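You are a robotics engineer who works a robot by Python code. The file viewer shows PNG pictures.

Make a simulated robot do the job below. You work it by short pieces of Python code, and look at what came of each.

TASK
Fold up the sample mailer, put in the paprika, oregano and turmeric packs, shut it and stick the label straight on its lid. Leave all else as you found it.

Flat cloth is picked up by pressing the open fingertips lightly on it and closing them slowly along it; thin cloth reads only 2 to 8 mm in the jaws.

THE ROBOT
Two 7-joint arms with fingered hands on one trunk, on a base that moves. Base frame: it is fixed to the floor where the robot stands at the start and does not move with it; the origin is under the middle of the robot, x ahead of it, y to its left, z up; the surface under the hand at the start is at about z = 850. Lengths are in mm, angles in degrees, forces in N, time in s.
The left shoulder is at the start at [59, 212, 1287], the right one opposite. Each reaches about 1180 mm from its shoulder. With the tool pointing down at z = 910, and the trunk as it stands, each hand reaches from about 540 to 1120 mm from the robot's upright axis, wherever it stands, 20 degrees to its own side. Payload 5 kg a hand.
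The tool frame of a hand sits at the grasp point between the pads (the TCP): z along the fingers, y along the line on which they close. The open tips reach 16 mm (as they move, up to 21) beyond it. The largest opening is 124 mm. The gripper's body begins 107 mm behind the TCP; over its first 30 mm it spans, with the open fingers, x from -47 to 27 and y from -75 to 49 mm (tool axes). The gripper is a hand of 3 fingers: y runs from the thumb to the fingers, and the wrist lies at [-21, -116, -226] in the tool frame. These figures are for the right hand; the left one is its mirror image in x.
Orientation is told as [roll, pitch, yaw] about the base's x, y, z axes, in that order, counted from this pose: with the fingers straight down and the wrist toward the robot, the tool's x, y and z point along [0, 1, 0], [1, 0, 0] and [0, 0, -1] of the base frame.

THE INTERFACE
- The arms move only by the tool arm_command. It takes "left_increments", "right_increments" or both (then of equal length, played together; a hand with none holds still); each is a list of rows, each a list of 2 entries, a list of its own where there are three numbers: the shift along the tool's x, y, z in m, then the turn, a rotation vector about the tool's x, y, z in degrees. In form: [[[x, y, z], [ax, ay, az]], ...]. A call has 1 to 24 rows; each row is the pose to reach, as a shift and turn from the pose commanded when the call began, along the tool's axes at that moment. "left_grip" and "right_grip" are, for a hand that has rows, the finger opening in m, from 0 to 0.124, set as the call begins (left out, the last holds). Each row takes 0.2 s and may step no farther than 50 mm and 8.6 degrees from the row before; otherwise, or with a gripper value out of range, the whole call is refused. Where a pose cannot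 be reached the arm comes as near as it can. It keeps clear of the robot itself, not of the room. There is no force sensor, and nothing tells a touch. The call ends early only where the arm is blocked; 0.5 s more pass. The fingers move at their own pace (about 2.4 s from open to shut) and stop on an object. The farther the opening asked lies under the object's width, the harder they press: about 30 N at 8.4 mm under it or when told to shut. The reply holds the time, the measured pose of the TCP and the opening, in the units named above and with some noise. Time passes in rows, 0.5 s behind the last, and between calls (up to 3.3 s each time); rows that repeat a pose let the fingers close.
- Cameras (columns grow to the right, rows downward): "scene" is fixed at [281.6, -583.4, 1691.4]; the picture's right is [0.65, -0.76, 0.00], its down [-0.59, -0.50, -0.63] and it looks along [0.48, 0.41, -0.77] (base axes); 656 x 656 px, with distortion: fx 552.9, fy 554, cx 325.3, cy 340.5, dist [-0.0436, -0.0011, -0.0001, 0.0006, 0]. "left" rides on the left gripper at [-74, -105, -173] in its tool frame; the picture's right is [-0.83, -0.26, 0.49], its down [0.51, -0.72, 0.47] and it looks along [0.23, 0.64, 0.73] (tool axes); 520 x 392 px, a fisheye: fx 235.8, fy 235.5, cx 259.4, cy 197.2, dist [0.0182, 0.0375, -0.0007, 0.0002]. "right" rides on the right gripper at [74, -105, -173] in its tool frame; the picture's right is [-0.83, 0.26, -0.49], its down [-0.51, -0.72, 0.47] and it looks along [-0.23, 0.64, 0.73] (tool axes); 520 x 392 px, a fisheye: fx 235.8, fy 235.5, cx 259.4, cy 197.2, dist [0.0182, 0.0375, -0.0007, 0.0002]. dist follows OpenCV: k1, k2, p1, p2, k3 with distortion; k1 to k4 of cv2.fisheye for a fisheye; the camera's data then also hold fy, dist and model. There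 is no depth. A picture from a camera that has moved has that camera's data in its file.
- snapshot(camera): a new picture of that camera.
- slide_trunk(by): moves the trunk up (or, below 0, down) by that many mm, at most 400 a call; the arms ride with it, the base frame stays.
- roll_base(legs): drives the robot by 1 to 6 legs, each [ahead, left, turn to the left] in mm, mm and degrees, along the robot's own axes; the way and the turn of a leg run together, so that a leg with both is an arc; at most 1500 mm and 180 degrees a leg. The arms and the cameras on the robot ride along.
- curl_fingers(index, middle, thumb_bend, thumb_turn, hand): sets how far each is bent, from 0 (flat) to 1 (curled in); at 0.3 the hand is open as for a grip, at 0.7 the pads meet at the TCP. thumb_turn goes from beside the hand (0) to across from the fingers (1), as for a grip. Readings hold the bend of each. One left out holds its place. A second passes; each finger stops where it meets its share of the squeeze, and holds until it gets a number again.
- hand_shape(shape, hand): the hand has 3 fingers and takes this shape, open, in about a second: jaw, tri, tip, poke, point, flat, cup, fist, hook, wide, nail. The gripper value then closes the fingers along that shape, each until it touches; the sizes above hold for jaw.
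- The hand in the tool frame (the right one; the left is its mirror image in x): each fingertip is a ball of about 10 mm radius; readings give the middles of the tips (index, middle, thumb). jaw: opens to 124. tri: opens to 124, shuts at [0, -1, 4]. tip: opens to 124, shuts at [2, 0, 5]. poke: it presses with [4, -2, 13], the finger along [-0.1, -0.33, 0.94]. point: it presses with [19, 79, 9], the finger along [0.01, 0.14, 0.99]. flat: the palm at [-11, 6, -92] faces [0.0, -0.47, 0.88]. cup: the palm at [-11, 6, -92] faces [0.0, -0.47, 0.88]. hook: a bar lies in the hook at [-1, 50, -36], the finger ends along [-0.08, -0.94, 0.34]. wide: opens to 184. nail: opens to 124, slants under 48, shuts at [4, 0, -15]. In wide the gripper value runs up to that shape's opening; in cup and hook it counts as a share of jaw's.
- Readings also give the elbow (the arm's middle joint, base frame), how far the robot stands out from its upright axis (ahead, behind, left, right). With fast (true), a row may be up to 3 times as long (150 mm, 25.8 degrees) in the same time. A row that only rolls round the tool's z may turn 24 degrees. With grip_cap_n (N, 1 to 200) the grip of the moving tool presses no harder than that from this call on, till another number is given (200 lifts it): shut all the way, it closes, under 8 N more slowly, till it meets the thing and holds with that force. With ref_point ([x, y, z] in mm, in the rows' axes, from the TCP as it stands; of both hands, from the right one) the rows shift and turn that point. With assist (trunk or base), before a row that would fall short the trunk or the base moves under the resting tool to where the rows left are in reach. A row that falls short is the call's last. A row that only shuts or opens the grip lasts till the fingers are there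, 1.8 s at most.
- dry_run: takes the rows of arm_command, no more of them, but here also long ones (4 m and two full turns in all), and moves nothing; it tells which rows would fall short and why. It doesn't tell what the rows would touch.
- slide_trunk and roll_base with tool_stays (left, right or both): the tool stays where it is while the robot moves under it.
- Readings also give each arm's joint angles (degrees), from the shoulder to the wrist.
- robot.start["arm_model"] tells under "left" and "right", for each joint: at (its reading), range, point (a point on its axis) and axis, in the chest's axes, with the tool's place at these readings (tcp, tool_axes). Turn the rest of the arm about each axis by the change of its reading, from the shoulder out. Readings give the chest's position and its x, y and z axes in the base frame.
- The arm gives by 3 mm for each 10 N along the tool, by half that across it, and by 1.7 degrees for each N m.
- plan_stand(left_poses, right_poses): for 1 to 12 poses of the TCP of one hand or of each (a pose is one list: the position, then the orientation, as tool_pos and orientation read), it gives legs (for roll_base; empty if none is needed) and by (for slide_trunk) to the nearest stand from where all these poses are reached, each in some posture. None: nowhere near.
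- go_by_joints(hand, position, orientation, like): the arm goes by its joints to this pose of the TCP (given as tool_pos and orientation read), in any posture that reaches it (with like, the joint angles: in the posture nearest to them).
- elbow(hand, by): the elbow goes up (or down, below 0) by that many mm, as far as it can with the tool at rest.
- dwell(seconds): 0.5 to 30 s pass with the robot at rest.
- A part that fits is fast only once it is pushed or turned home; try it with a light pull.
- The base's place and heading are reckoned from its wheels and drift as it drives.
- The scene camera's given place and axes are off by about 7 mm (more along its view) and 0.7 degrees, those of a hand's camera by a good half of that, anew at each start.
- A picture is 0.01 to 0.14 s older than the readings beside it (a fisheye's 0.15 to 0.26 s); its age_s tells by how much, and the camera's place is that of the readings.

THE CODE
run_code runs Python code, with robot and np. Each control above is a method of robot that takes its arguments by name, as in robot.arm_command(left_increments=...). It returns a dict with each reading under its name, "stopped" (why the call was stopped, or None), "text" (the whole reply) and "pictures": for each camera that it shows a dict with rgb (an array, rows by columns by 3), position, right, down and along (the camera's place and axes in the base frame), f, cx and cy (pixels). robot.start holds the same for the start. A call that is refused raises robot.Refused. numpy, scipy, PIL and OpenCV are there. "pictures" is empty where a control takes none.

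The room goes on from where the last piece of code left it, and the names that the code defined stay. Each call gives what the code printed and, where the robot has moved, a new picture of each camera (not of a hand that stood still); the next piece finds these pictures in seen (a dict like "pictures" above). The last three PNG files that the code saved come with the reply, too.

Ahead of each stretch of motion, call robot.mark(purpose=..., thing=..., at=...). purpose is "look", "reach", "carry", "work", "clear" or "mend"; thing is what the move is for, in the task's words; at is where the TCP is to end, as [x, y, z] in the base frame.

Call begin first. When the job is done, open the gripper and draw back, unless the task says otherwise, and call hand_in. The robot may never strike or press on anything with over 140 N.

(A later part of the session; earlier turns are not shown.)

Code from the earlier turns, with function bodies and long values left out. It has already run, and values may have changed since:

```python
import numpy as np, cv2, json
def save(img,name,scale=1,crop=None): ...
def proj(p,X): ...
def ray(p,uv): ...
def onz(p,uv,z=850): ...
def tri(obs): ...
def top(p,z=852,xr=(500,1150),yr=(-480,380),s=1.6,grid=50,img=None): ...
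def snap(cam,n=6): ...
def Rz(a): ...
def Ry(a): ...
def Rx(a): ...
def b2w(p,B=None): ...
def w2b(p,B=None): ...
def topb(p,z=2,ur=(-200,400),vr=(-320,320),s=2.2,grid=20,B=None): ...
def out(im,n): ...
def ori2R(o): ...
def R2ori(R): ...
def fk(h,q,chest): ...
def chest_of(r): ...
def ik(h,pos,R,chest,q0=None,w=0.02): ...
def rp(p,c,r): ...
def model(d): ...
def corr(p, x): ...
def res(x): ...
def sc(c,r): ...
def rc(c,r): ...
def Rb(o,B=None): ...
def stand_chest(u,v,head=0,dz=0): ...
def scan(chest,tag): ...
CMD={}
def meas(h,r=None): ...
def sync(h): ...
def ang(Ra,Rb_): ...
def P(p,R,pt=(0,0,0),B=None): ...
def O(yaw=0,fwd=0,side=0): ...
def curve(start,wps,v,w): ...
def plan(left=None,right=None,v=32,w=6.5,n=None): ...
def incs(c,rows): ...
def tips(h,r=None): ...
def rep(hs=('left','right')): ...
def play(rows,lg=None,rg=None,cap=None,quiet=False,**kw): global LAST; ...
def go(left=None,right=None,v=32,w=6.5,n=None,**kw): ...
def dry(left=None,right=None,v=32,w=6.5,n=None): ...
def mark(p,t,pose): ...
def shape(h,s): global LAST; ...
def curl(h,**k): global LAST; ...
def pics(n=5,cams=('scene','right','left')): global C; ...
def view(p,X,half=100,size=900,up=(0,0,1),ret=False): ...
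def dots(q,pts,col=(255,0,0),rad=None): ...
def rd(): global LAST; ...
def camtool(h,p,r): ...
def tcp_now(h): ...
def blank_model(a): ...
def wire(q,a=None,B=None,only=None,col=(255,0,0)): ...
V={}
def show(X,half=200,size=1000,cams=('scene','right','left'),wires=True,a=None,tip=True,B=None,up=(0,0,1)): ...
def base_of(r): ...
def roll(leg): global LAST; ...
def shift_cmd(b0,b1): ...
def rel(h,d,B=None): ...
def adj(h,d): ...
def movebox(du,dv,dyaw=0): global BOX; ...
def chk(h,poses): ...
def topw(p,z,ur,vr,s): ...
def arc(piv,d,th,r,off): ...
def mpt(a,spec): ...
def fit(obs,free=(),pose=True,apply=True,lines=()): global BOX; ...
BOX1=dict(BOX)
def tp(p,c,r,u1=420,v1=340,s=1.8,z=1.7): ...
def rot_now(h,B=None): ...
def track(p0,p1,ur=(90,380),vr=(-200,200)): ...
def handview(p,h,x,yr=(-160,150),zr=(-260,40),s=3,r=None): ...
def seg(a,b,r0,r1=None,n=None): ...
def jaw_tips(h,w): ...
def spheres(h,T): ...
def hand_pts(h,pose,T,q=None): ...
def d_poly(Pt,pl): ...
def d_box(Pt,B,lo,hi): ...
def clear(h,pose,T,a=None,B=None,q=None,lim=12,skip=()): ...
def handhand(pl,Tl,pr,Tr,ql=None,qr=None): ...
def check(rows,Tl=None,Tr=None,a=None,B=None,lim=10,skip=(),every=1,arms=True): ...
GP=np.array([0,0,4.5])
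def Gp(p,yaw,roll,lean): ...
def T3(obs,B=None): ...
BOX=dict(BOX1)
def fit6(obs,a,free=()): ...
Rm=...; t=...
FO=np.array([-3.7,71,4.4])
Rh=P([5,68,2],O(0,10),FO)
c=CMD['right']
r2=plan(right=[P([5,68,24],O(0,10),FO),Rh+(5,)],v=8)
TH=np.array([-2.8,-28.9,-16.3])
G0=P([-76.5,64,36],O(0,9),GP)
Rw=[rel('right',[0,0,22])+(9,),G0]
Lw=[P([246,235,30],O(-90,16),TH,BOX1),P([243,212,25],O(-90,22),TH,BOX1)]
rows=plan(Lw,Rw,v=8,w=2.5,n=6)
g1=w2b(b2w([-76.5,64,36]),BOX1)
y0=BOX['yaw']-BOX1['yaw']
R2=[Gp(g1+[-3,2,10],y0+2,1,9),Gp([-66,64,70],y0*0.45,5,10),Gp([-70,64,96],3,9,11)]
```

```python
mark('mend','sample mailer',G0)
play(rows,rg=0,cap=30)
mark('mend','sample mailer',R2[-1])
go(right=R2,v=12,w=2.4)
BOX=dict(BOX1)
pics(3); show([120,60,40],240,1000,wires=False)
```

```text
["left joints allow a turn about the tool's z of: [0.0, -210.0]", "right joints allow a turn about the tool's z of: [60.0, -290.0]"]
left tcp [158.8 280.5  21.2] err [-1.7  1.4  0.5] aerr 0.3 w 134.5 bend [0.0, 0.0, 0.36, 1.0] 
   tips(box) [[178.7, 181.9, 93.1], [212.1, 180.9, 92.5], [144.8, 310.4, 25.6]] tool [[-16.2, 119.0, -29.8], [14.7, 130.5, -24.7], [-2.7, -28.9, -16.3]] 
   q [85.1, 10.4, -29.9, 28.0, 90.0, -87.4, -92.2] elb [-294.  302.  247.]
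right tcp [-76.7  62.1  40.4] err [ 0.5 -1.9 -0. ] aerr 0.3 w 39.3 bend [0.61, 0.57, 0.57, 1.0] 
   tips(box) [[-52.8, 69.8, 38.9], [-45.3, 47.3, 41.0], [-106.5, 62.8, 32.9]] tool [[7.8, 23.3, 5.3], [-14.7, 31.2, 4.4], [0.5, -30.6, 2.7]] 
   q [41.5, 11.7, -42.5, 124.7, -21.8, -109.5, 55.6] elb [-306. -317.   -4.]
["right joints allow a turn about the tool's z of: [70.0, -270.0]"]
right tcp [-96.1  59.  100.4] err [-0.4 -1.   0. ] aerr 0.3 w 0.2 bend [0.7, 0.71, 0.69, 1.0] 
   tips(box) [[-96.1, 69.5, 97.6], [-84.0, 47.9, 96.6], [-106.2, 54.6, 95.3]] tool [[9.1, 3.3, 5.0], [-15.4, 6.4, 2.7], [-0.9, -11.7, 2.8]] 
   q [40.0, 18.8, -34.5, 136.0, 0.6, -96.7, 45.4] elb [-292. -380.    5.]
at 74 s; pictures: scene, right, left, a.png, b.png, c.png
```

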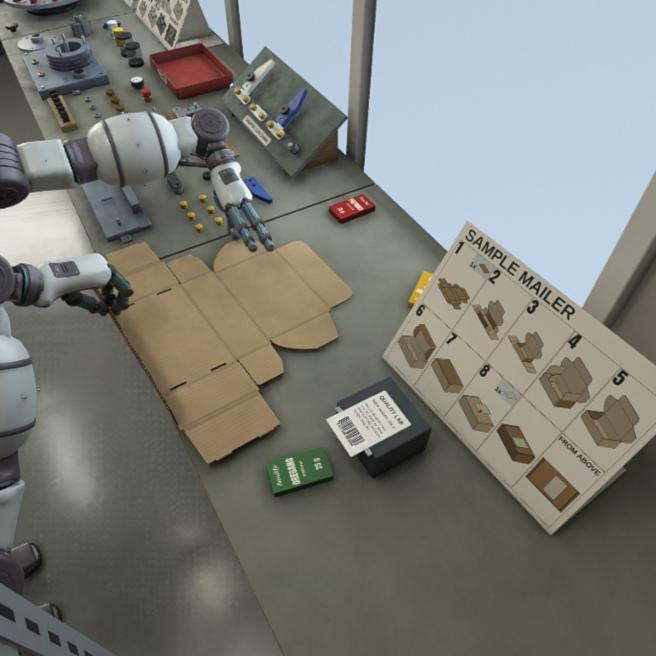

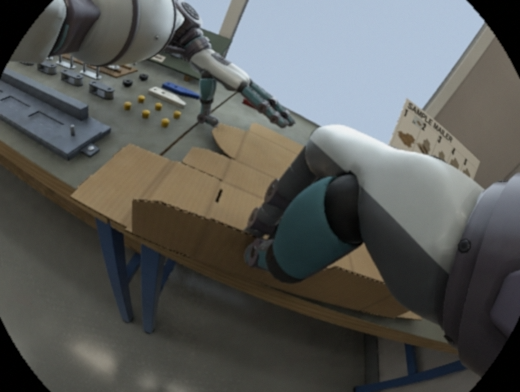

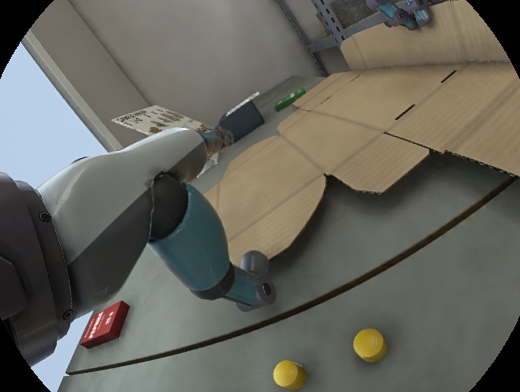

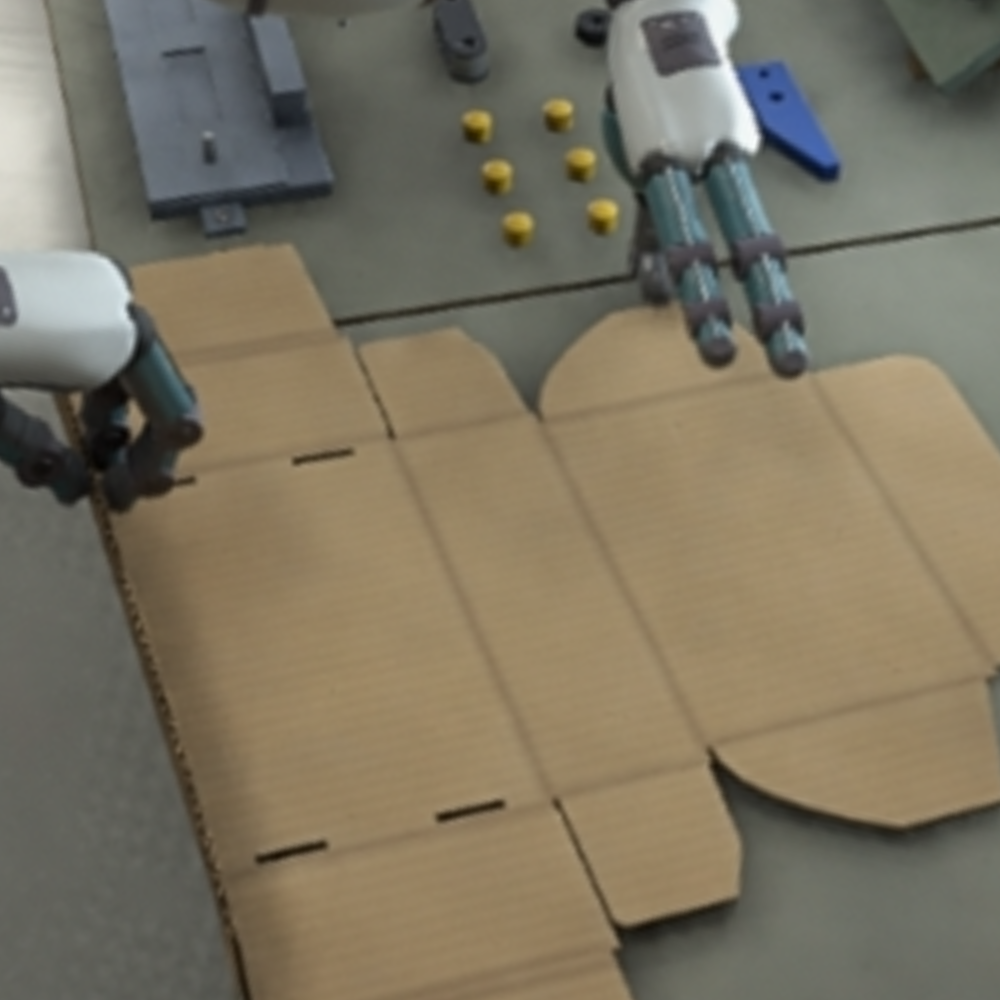

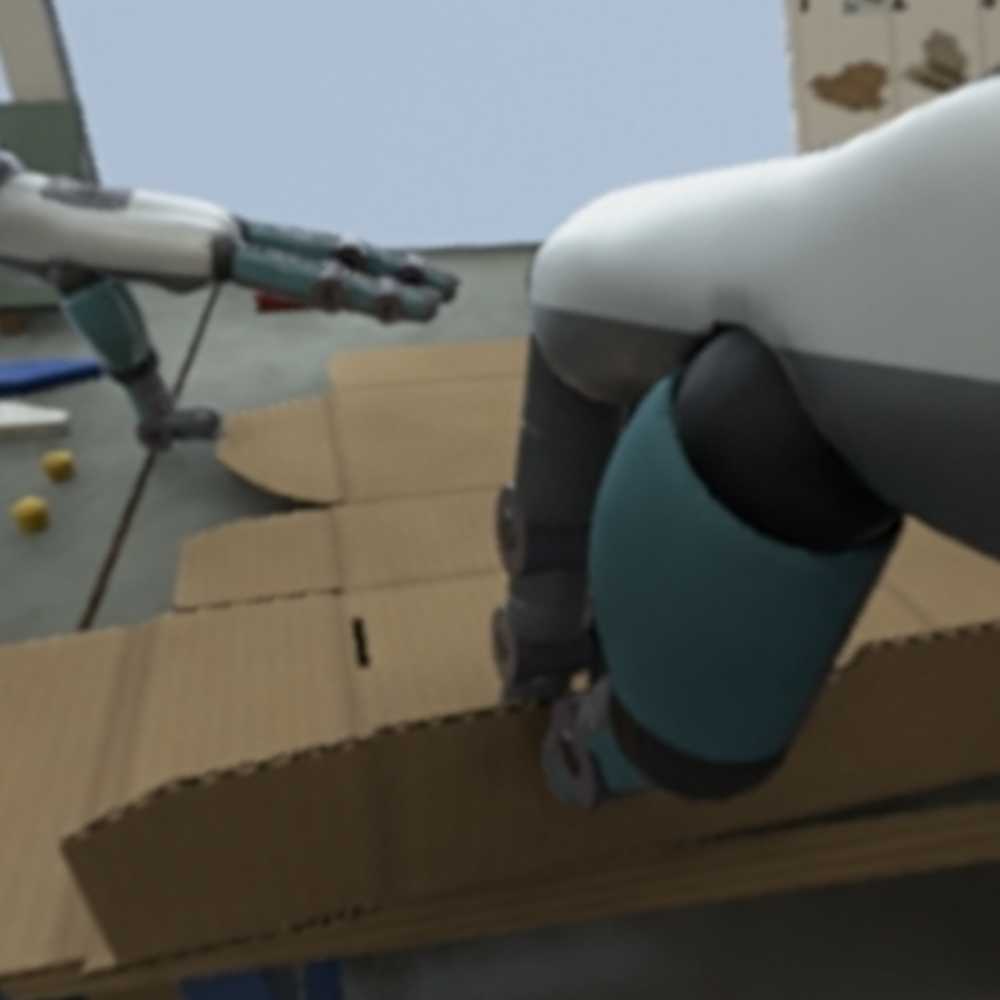

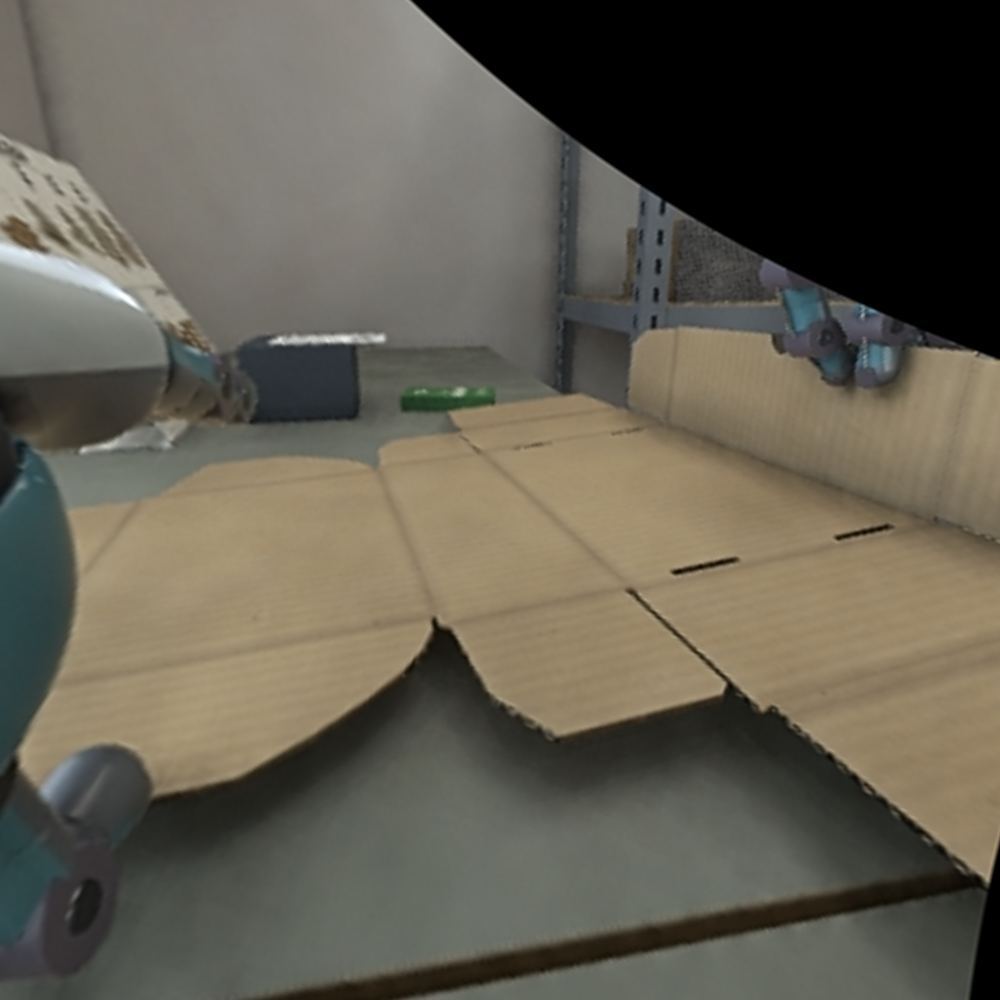

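```python
aa,Rm,t=fit6([('scene',(291,852),('slotRb',)),('scene',(471,810),('slotRa',)),('scene',(323,457),('slotLa',)),('scene',(292,245),('iL',2)),('scene',(903,828),('dR',3)),
 ('left',(705,566),('slotLa',)),('left',(863,532),('slotLb',)),('left',(232,777),('dL',3)),('right',(361,642),('slotLa',)),('right',(216,453),('dL',3))],dict(front=89),('back','lid'))
for k in ('base','dL','front'): print(k,(blank_model(aa)[k]@Rm.T+t).round(0).tolist())
print('pinch in blank',((w2b(tips('right')).mean(0)-t)@Rm).round(0)); print(w2b(tips('left')).round(0))
```

```text
pos [17.2  7.  24.4] rpy [2.3 6.1 6.2] {'back': np.float64(5.2), 'lid': np.float64(-0.0)} [1.9 0.9 1.1 2.4 2.5 2.5 0.8 0.5 2.6 3.1]
base [[80.0, 133.0, 22.0], [105.0, -103.0, 13.0], [-46.0, -119.0, 29.0], [-70.0, 117.0, 39.0]]
dL [[160.0, 132.0, 21.0], [163.0, 152.0, 21.0], [180.0, 176.0, 22.0], [215.0, 205.0, 22.0], [270.0, 211.0, 21.0], [300.0, 146.0, 18.0]]
front [[-46.0, -117.0, 29.0], [-39.0, -120.0, 106.0], [-63.0, 113.0, 115.0], [-70.0, 115.0, 38.0]]
pinch in blank [-90.  65.  60.]
[[229.  82.  93.]
 [260.  69.  93.]
 [242. 214.  25.]]
at 74 s; pictures: none, as the robot has not moved
```

```python
R3=[Gp([-68,60,135],-1,19,11)]
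chk('right',R3)
mark('carry','sample mailer',R3[-1])
go(left=[P([246,220,20],O(-90,20),TH)],right=R3,v=8,w=1.8)
pics(3); show([120,60,40],240,1000,wires=False)
```

```text
right e0 [ 39.  16. -28. 139.   5. -96.  50.] elb [-414. -265.   -0.] wr [-227.  -24.  321.] cam [-204.   82.  308.]
["left joints allow a turn about the tool's z of: [0.0, -210.0]", "right joints allow a turn about the tool's z of: [50.0, -270.0]"]
left tcp [247.6 186.5  15.4] err [-1.2 -0.7  0.8] aerr 0.3 w 134.3 bend [0.0, 0.0, 0.37, 1.0] 
   tips(box) [[231.7, 84.7, 83.8], [262.6, 72.1, 82.8], [245.0, 219.2, 21.0]] tool [[-16.2, 119.0, -29.8], [14.7, 130.5, -24.7], [-2.7, -28.9, -16.3]] 
   q [86.4, 10.0, -30.8, 25.7, 88.7, -87.3, -93.2] elb [-166.  356.  252.]
right tcp [-69.2  57.5 138.4] err [-0.3 -1.1 -0.8] aerr 0.3 w 0.2 bend [0.7, 0.71, 0.69, 1.0] 
   tips(box) [[-64.8, 67.4, 137.3], [-61.7, 44.5, 132.2], [-81.4, 59.5, 133.6]] tool [[9.1, 3.3, 5.0], [-14.1, 7.3, 3.2], [0.1, -13.0, 2.7]] 
   q [39.2, 16.9, -28.4, 138.8, 4.9, -96.7, 50.3] elb [-412. -266.    1.]
at 76 s; pictures: scene, right, left, a.png, b.png, c.png
```

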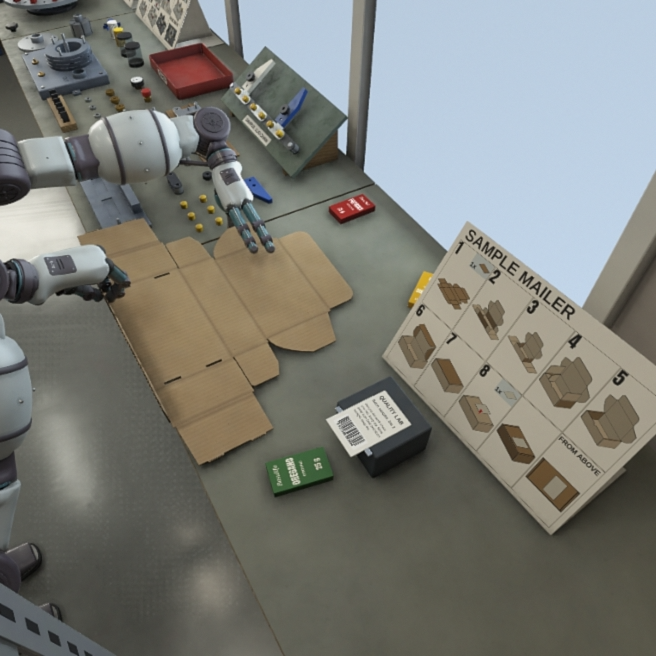

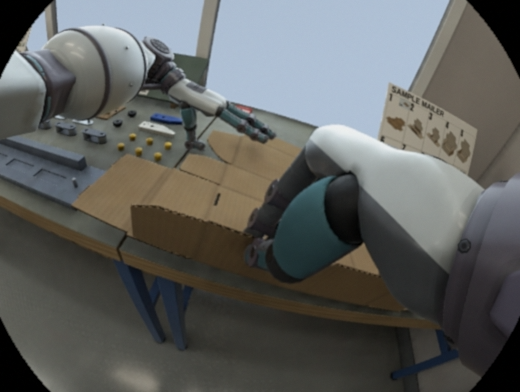

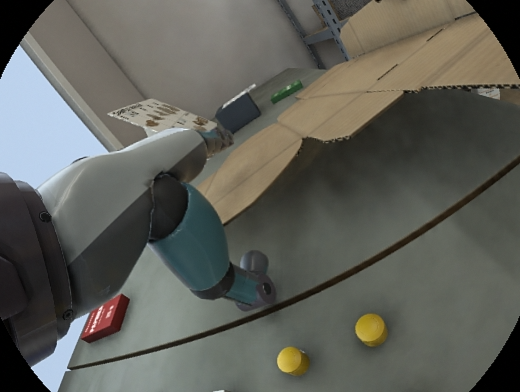

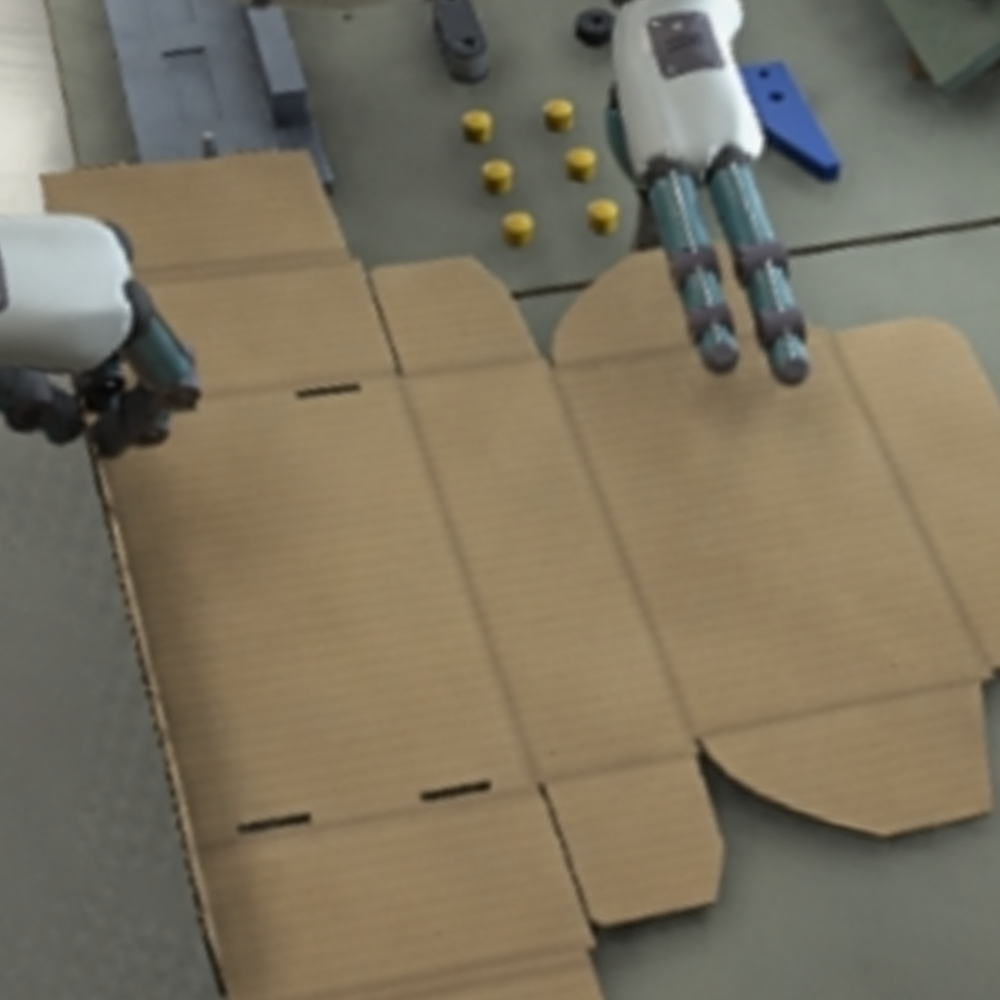

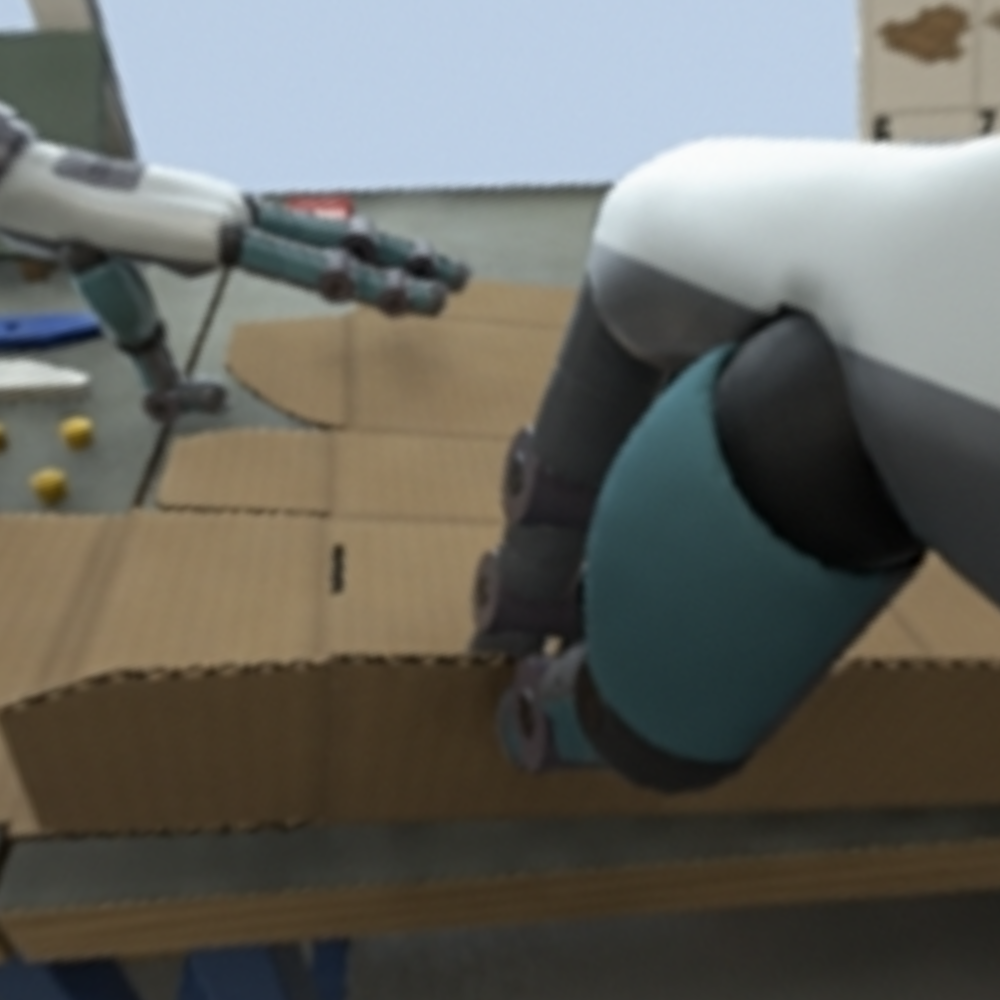

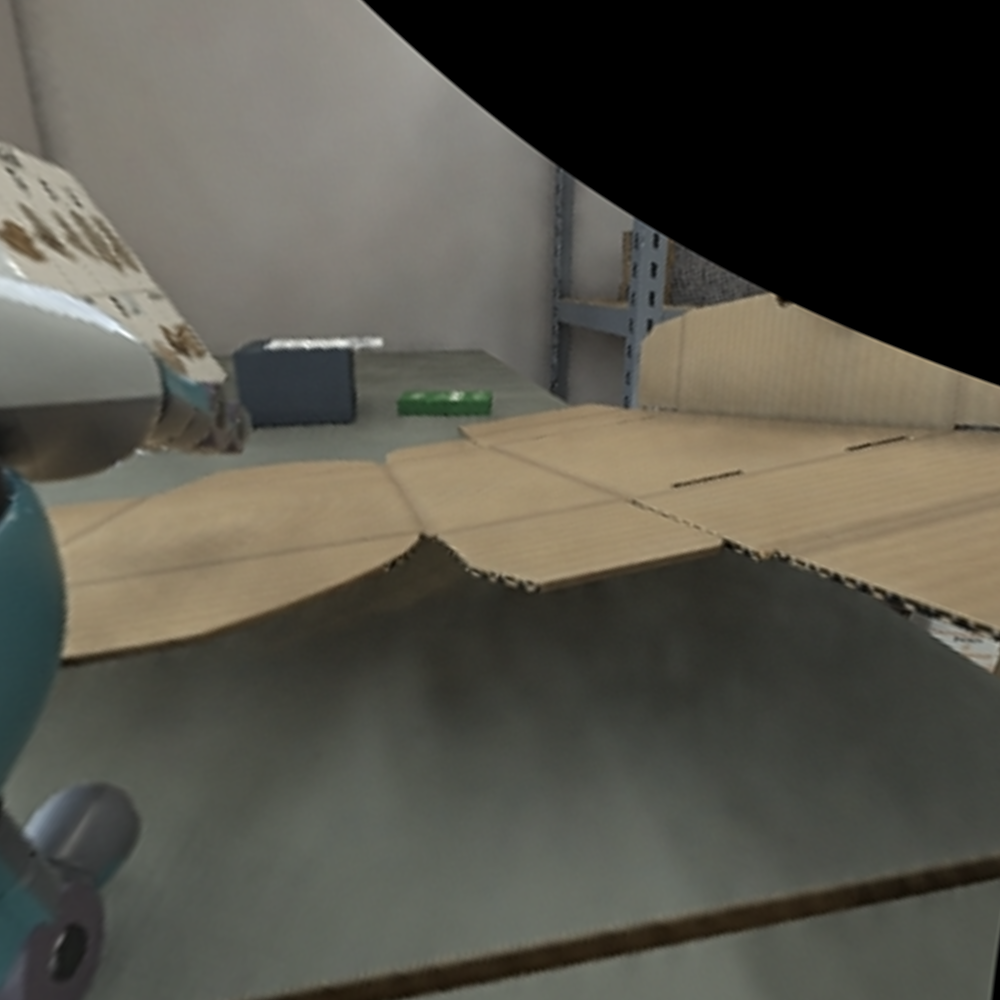

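```python
aa,Rm,t=fit6([('scene',(274,823),('slotRb',)),('scene',(456,791),('slotRa',)),('scene',(328,391),('slotLa',)),('scene',(308,153),('iL',2)),('scene',(886,836),('dR',3)),('scene',(989,814),('dR',4)),
 ('left',(708,479),('slotLa',)),('left',(877,443),('slotLb',)),('left',(203,637),('dL',3)),('right',(338,568),('slotLa',)),('right',(226,365),('dL',3))],dict(front=89),('back','lid'))
for k in ('base','dL','front'): print(k,(blank_model(aa)[k]@Rm.T+t).round(0).tolist())
print('pinch in blank',((w2b(tips('right')).mean(0)-t)@Rm).round(0)); print(w2b(tips('left')).round(0))
```

```text
pos [16.5 10.8 51.6] rpy [9.1 6.9 4.6] {'back': np.float64(6.7), 'lid': np.float64(-9.1)} [1.6 0.9 0.8 1.4 2.3 0.6 0.9 0.9 2.1 2.5 1.4]
base [[85.0, 134.0, 62.0], [99.0, -101.0, 25.0], [-51.0, -113.0, 43.0], [-66.0, 122.0, 81.0]]
dL [[164.0, 129.0, 60.0], [168.0, 149.0, 62.0], [186.0, 173.0, 63.0], [221.0, 201.0, 60.0], [275.0, 206.0, 52.0], [303.0, 141.0, 37.0]]
front [[-51.0, -111.0, 44.0], [-43.0, -122.0, 119.0], [-57.0, 108.0, 156.0], [-66.0, 120.0, 80.0]]
pinch in blank [-91.  64.  63.]
[[232.  85.  84.]
 [263.  72.  83.]
 [245. 219.  21.]]
at 76 s; pictures: none, as the robot has not moved
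```

```python
Rw=[Gp([-80,62,126],-6,18,11),Gp([-82,63,95],-6,15,10),Gp([-82,64,67],-6,12,9)]
Lw=[P([245,178,19],O(-90,20),TH),P([245,162,19],O(-90,20),TH)+(3,)]
mark('carry','sample mailer',Rw[-1])
rows=plan(Lw,Rw,v=9,w=1.8); print(len(rows['left']))
play(rows)
pics(3); show([120,60,30],240,1000,a=dict(front=89,back=9))
```

```text
11
["left joints allow a turn about the tool's z of: [0.0, -210.0]", "right joints allow a turn about the tool's z of: [60.0, -310.0]"]
left tcp [246.5 130.   13.7] err [-1.3  0.7  0.1] aerr 0.3 w 134.3 bend [0.0, 0.0, 0.37, 1.0] 
   tips(box) [[230.6, 28.1, 82.1], [261.5, 15.5, 81.1], [243.8, 162.7, 19.3]] tool [[-16.2, 119.0, -29.8], [14.7, 130.5, -24.7], [-2.7, -28.9, -16.3]] 
   q [84.7, 8.0, -33.3, 30.4, 89.6, -83.8, -88.8] elb [-173.  339.  235.]
right tcp [-82.4  61.9  71.4] err [ 0.4 -1.2  0.1] aerr 0.2 w 0.2 bend [0.71, 0.71, 0.69, 1.0] 
   tips(box) [[-76.6, 71.0, 68.8], [-79.5, 44.5, 65.9], [-95.3, 64.3, 67.0]] tool [[8.9, 4.0, 5.2], [-17.8, 4.4, 2.6], [0.1, -13.6, 2.4]] 
   q [36.0, 17.1, -35.5, 135.3, -5.9, -97.5, 52.5] elb [-439. -265.   -9.]
at 79 s; pictures: scene, right, left, a.png, b.png, c.png
```

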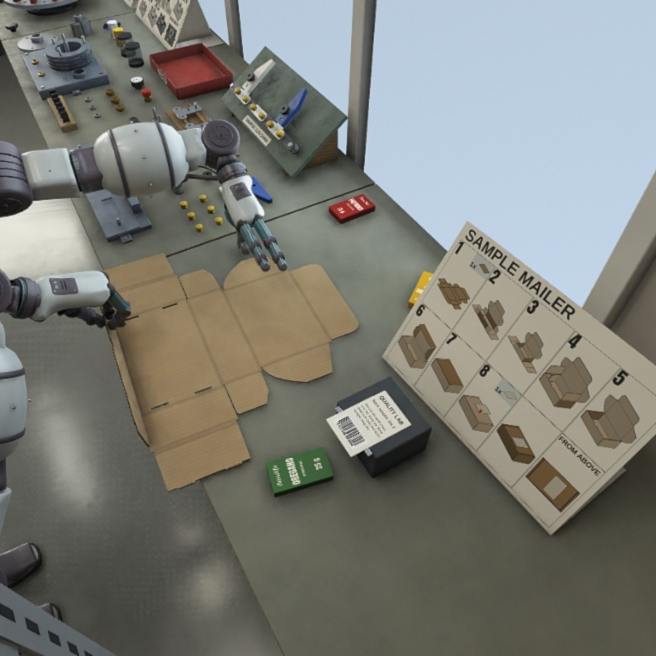

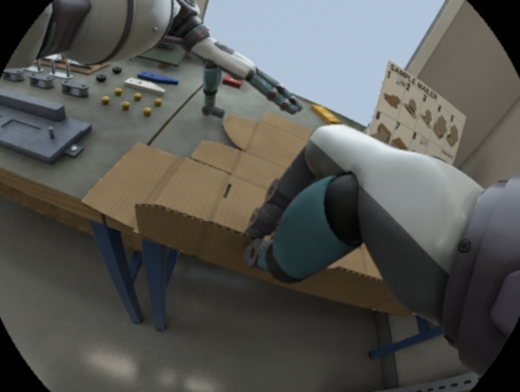

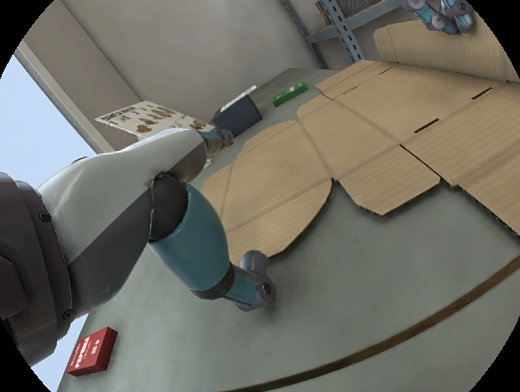

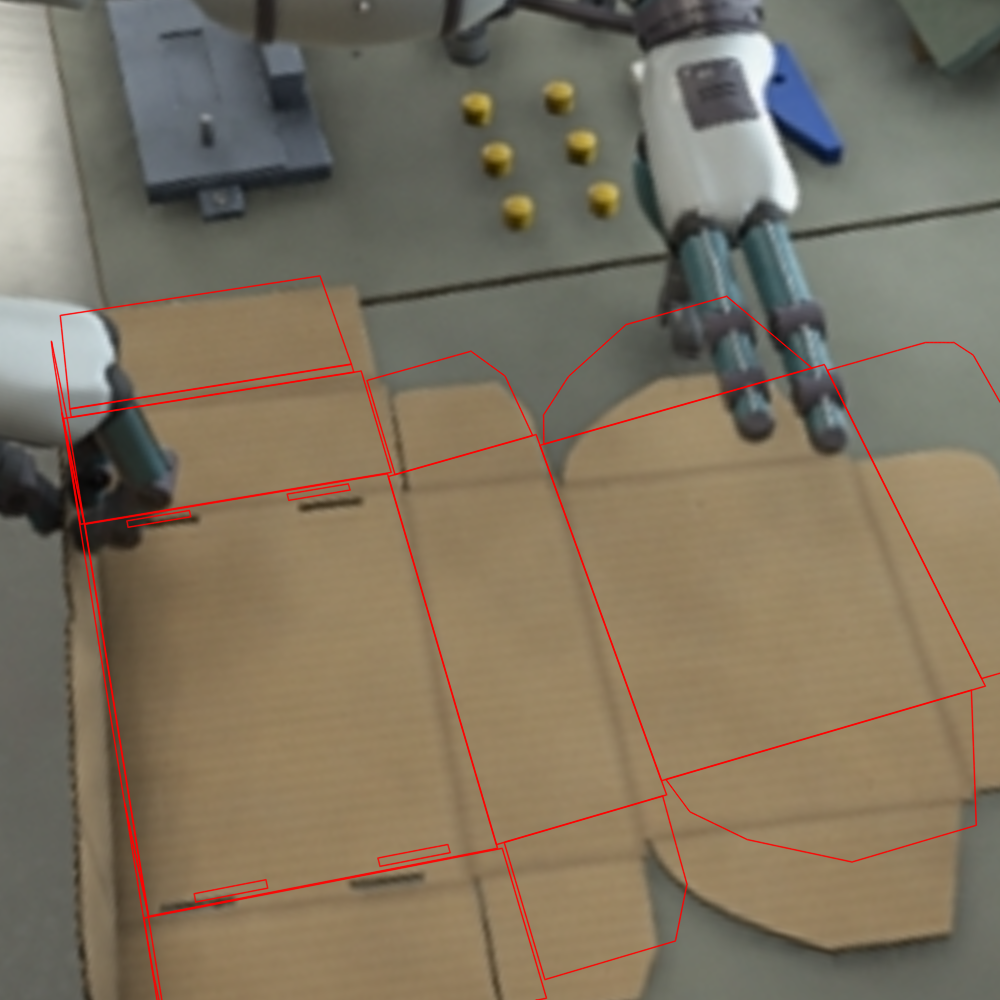

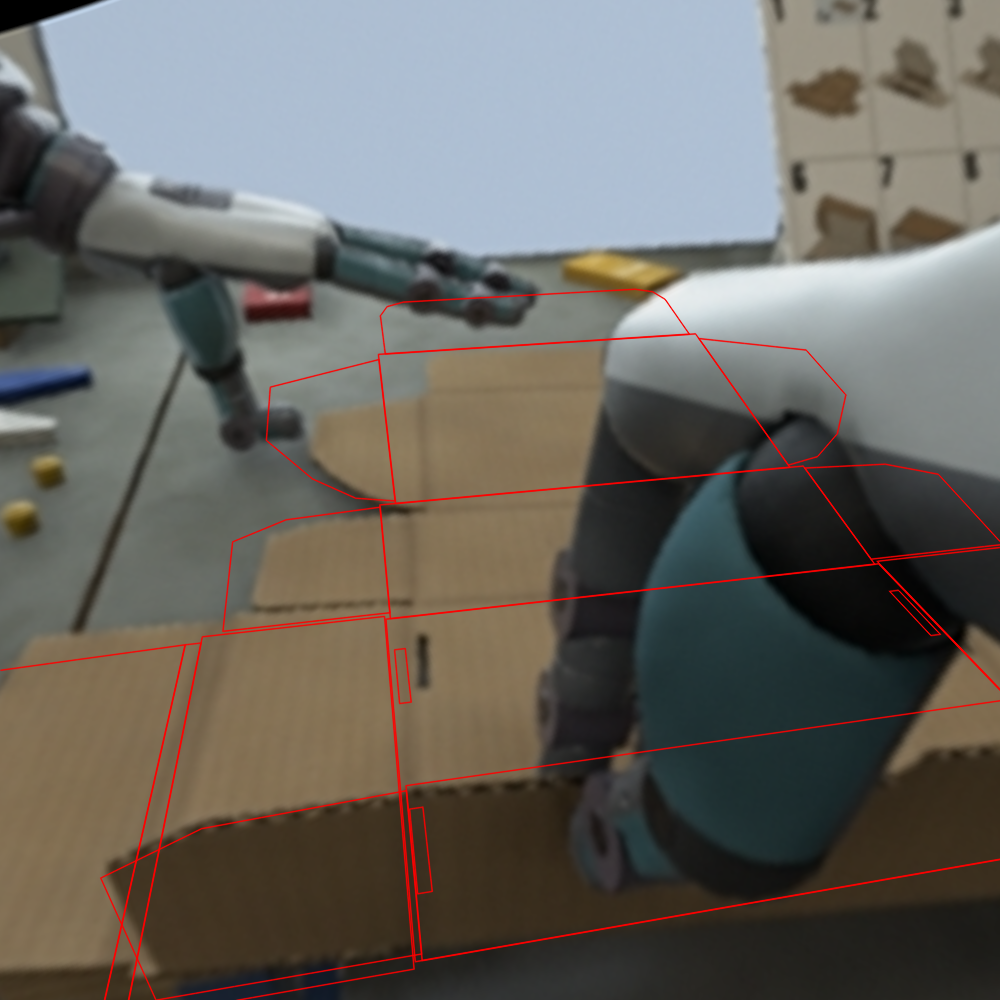

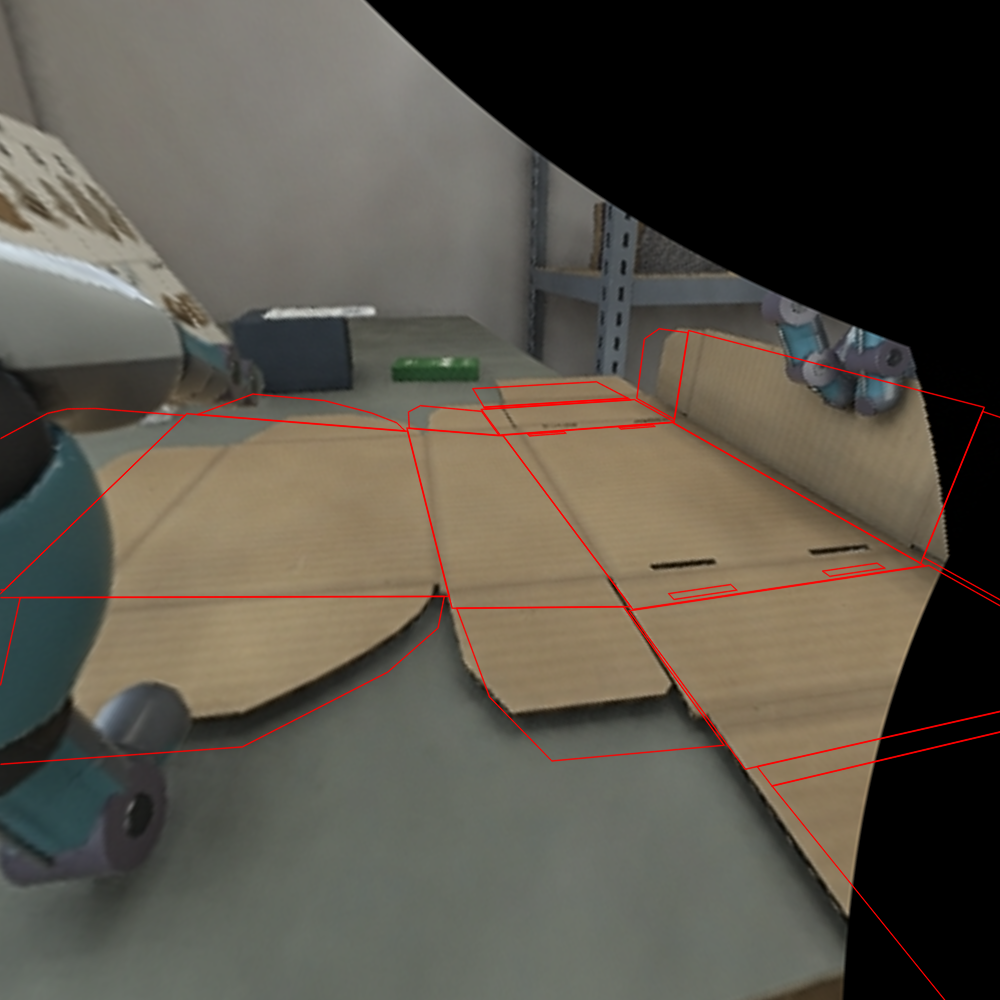

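```python
Rw=[Gp([-80,63,92],-5,16,10),Gp([-76,61,128],-4,19,11)]
mark('mend','sample mailer',Rw[-1])
go(left=[P([245,196,19],O(-90,20),TH),P([245,200,19],O(-90,20),TH)+(1,)],right=Rw,v=11,w=1.8)
pics(3); show([120,60,40],240,1000,wires=False)
```

```text
["left joints allow a turn about the tool's z of: [0.0, -210.0]", "right joints allow a turn about the tool's z of: [50.0, -280.0]"]
left tcp [246.8 167.8  15.7] err [-1.   0.5  2.1] aerr 0.3 w 134.3 bend [0.0, 0.0, 0.37, 1.0] 
   tips(box) [[230.6, 65.9, 84.1], [261.5, 53.3, 83.1], [244.2, 200.5, 21.3]] tool [[-16.2, 119.0, -29.8], [14.7, 130.5, -24.7], [-2.7, -28.9, -16.3]] 
   q [85.4, 9.8, -32.2, 28.4, 89.7, -85.9, -91.2] elb [-171.  357.  246.]
right tcp [-76.2  59.4 132.5] err [ 0.8 -0.3  0.3] aerr 0.1 w 0.2 bend [0.7, 0.72, 0.69, 1.0] 
   tips(box) [[-70.6, 68.8, 131.3], [-72.5, 42.8, 125.1], [-87.1, 62.4, 127.9]] tool [[8.9, 4.0, 5.2], [-17.8, 4.4, 2.6], [0.6, -11.9, 2.9]] 
   q [37.8, 16.1, -29.6, 139.4, 0.9, -97.6, 51.9] elb [-422. -260.   -4.]
at 81 s; pictures: scene, right, left, a.png, b.png, c.png
```

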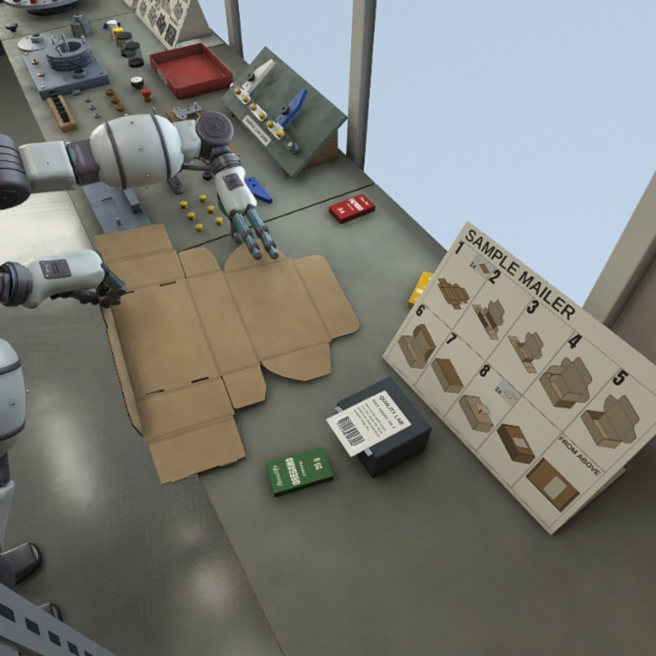

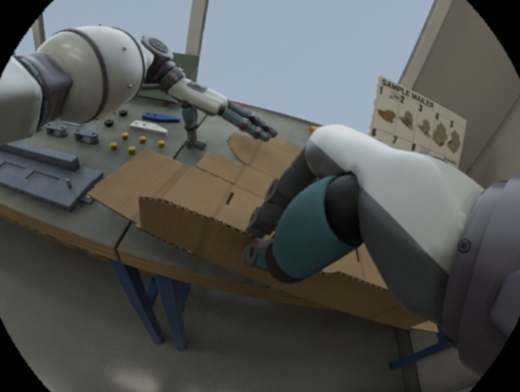

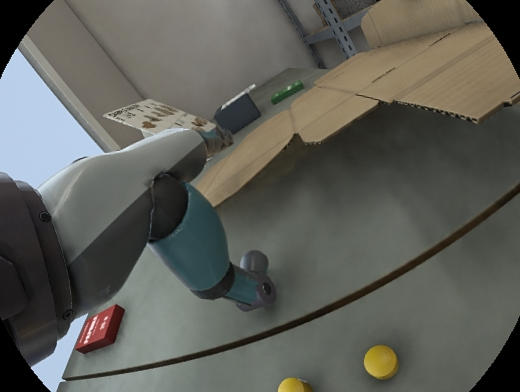

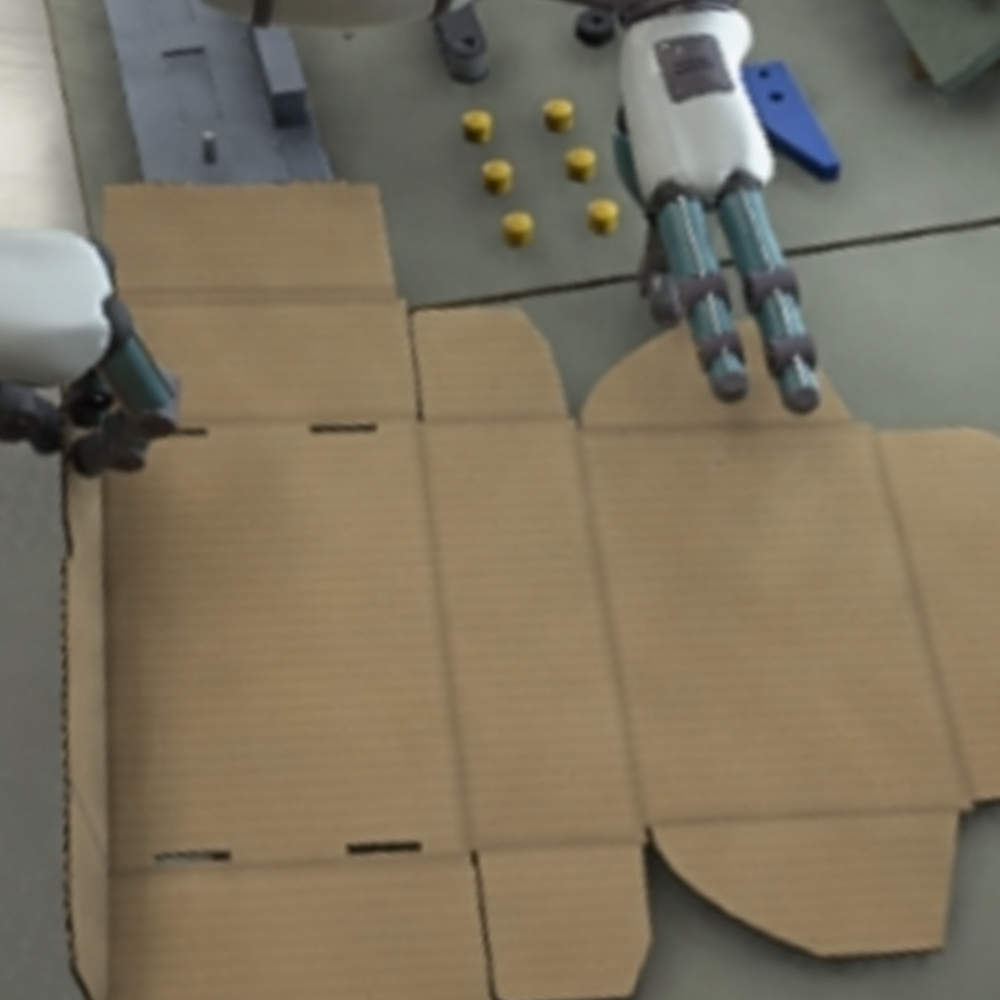

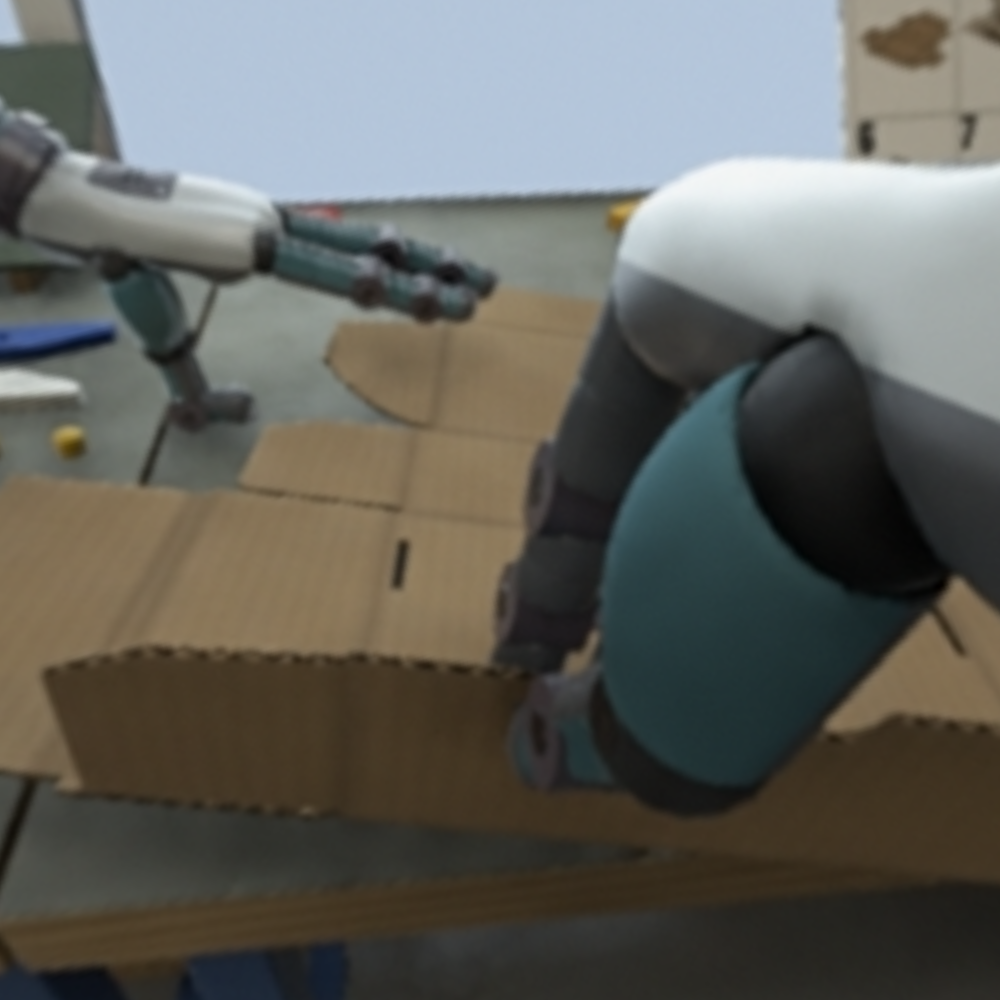

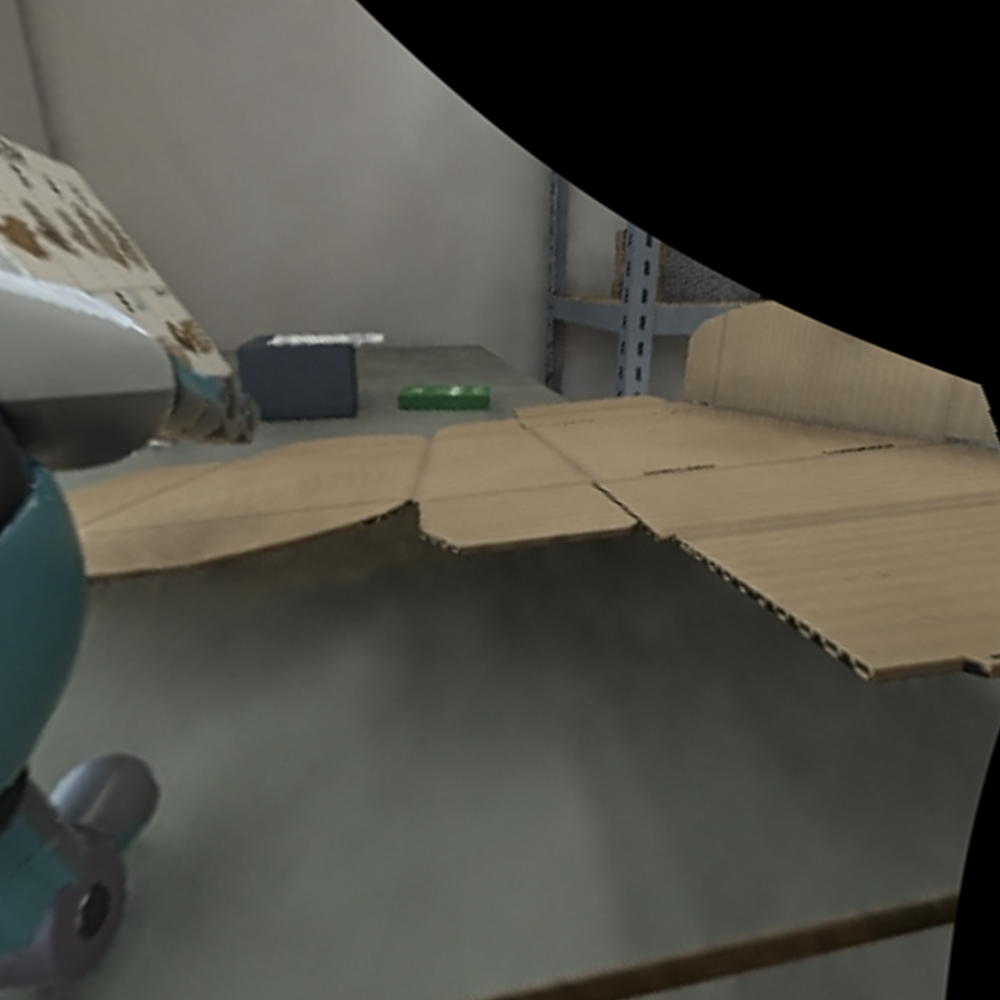

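```python
aa,Rm,t=fit6([('scene',(193,856),('slotRb',)),('scene',(385,847),('slotRa',)),('scene',(343,428),('slotLa',)),('scene',(377,185),('iL',2)),('scene',(817,956),('dR',3)),('scene',(942,948),('dR',4)),
 ('left',(680,469),('slotLa',)),('left',(858,450),('slotLb',)),('left',(872,675),('iL',2)),('right',(401,564),('slotLa',)),('right',(326,359),('dL',3)),('right',(338,324),('dL',4))],dict(front=89),('back','lid'))
for k in ('base','dL','front'): print(k,(blank_model(aa)[k]@Rm.T+t).round(0).tolist())
print('pinch in blank',((w2b(tips('right')).mean(0)-t)@Rm).round(0)); print(w2b(tips('left')).round(0))
```

```text
pos [-0.  -3.9 48.5] rpy [ 8.7  6.2 -5.6] {'back': np.float64(2.9), 'lid': np.float64(-2.8)} [0.9 0.1 1.  2.5 0.7 0.3 2.4 0.6 1.3 1.5 0.6 2.7]
base [[89.0, 105.0, 59.0], [62.0, -128.0, 24.0], [-89.0, -114.0, 40.0], [-62.0, 120.0, 76.0]]
dL [[166.0, 87.0, 53.0], [174.0, 106.0, 56.0], [195.0, 126.0, 57.0], [235.0, 147.0, 57.0], [290.0, 142.0, 51.0], [306.0, 74.0, 38.0]]
front [[-88.0, -112.0, 40.0], [-83.0, -124.0, 116.0], [-56.0, 106.0, 152.0], [-62.0, 118.0, 76.0]]
pinch in blank [-91.  64.  61.]
[[231.  66.  84.]
 [262.  53.  83.]
 [244. 200.  21.]]
at 81 s; pictures: none, as the robot has not moved
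```

```python
Lw=[P([249,152,24],O(-94,21),TH),P([250,131,30],O(-95,22),TH)+(8,),P([250,130,40],O(-95,22),TH)+(5,)]
mark('reach','sample mailer',Lw[-1])
go(left=Lw,right=[Gp([-88,61,128],-3,19,11)],v=16)
pics(3); show([240,130,45],110,800,wires=False)
```

```text
["left joints allow a turn about the tool's z of: [0.0, -210.0]", "right joints allow a turn about the tool's z of: [50.0, -280.0]"]
left tcp [248.7  95.9  36.4] err [-1.2 -1.1  0.7] aerr 0.4 w 134.3 bend [0.0, 0.0, 0.37, 1.0] 
   tips(box) [[224.6, -1.9, 108.3], [254.4, -16.9, 107.7], [248.7, 128.9, 40.8]] tool [[-16.2, 119.0, -29.8], [14.7, 130.5, -24.7], [-2.7, -28.9, -16.3]] 
   q [90.6, 2.9, -33.3, 18.0, 90.8, -87.1, -96.1] elb [-148.  298.  286.]
right tcp [-88.3  58.8 132.7] err [ 0.7 -0.9  0.5] aerr 0.2 w 0.2 bend [0.7, 0.72, 0.69, 1.0] 
   tips(box) [[-82.8, 68.3, 131.5], [-83.3, 45.4, 126.6], [-99.3, 61.6, 128.1]] tool [[8.9, 4.0, 5.2], [-14.3, 5.3, 2.6], [0.6, -11.9, 2.9]] 
   q [36.7, 16.5, -30.0, 140.8, 1.1, -97.6, 51.7] elb [-432. -264.   -8.]
at 83 s; pictures: scene, right, left, a.png, b.png, c.png
```

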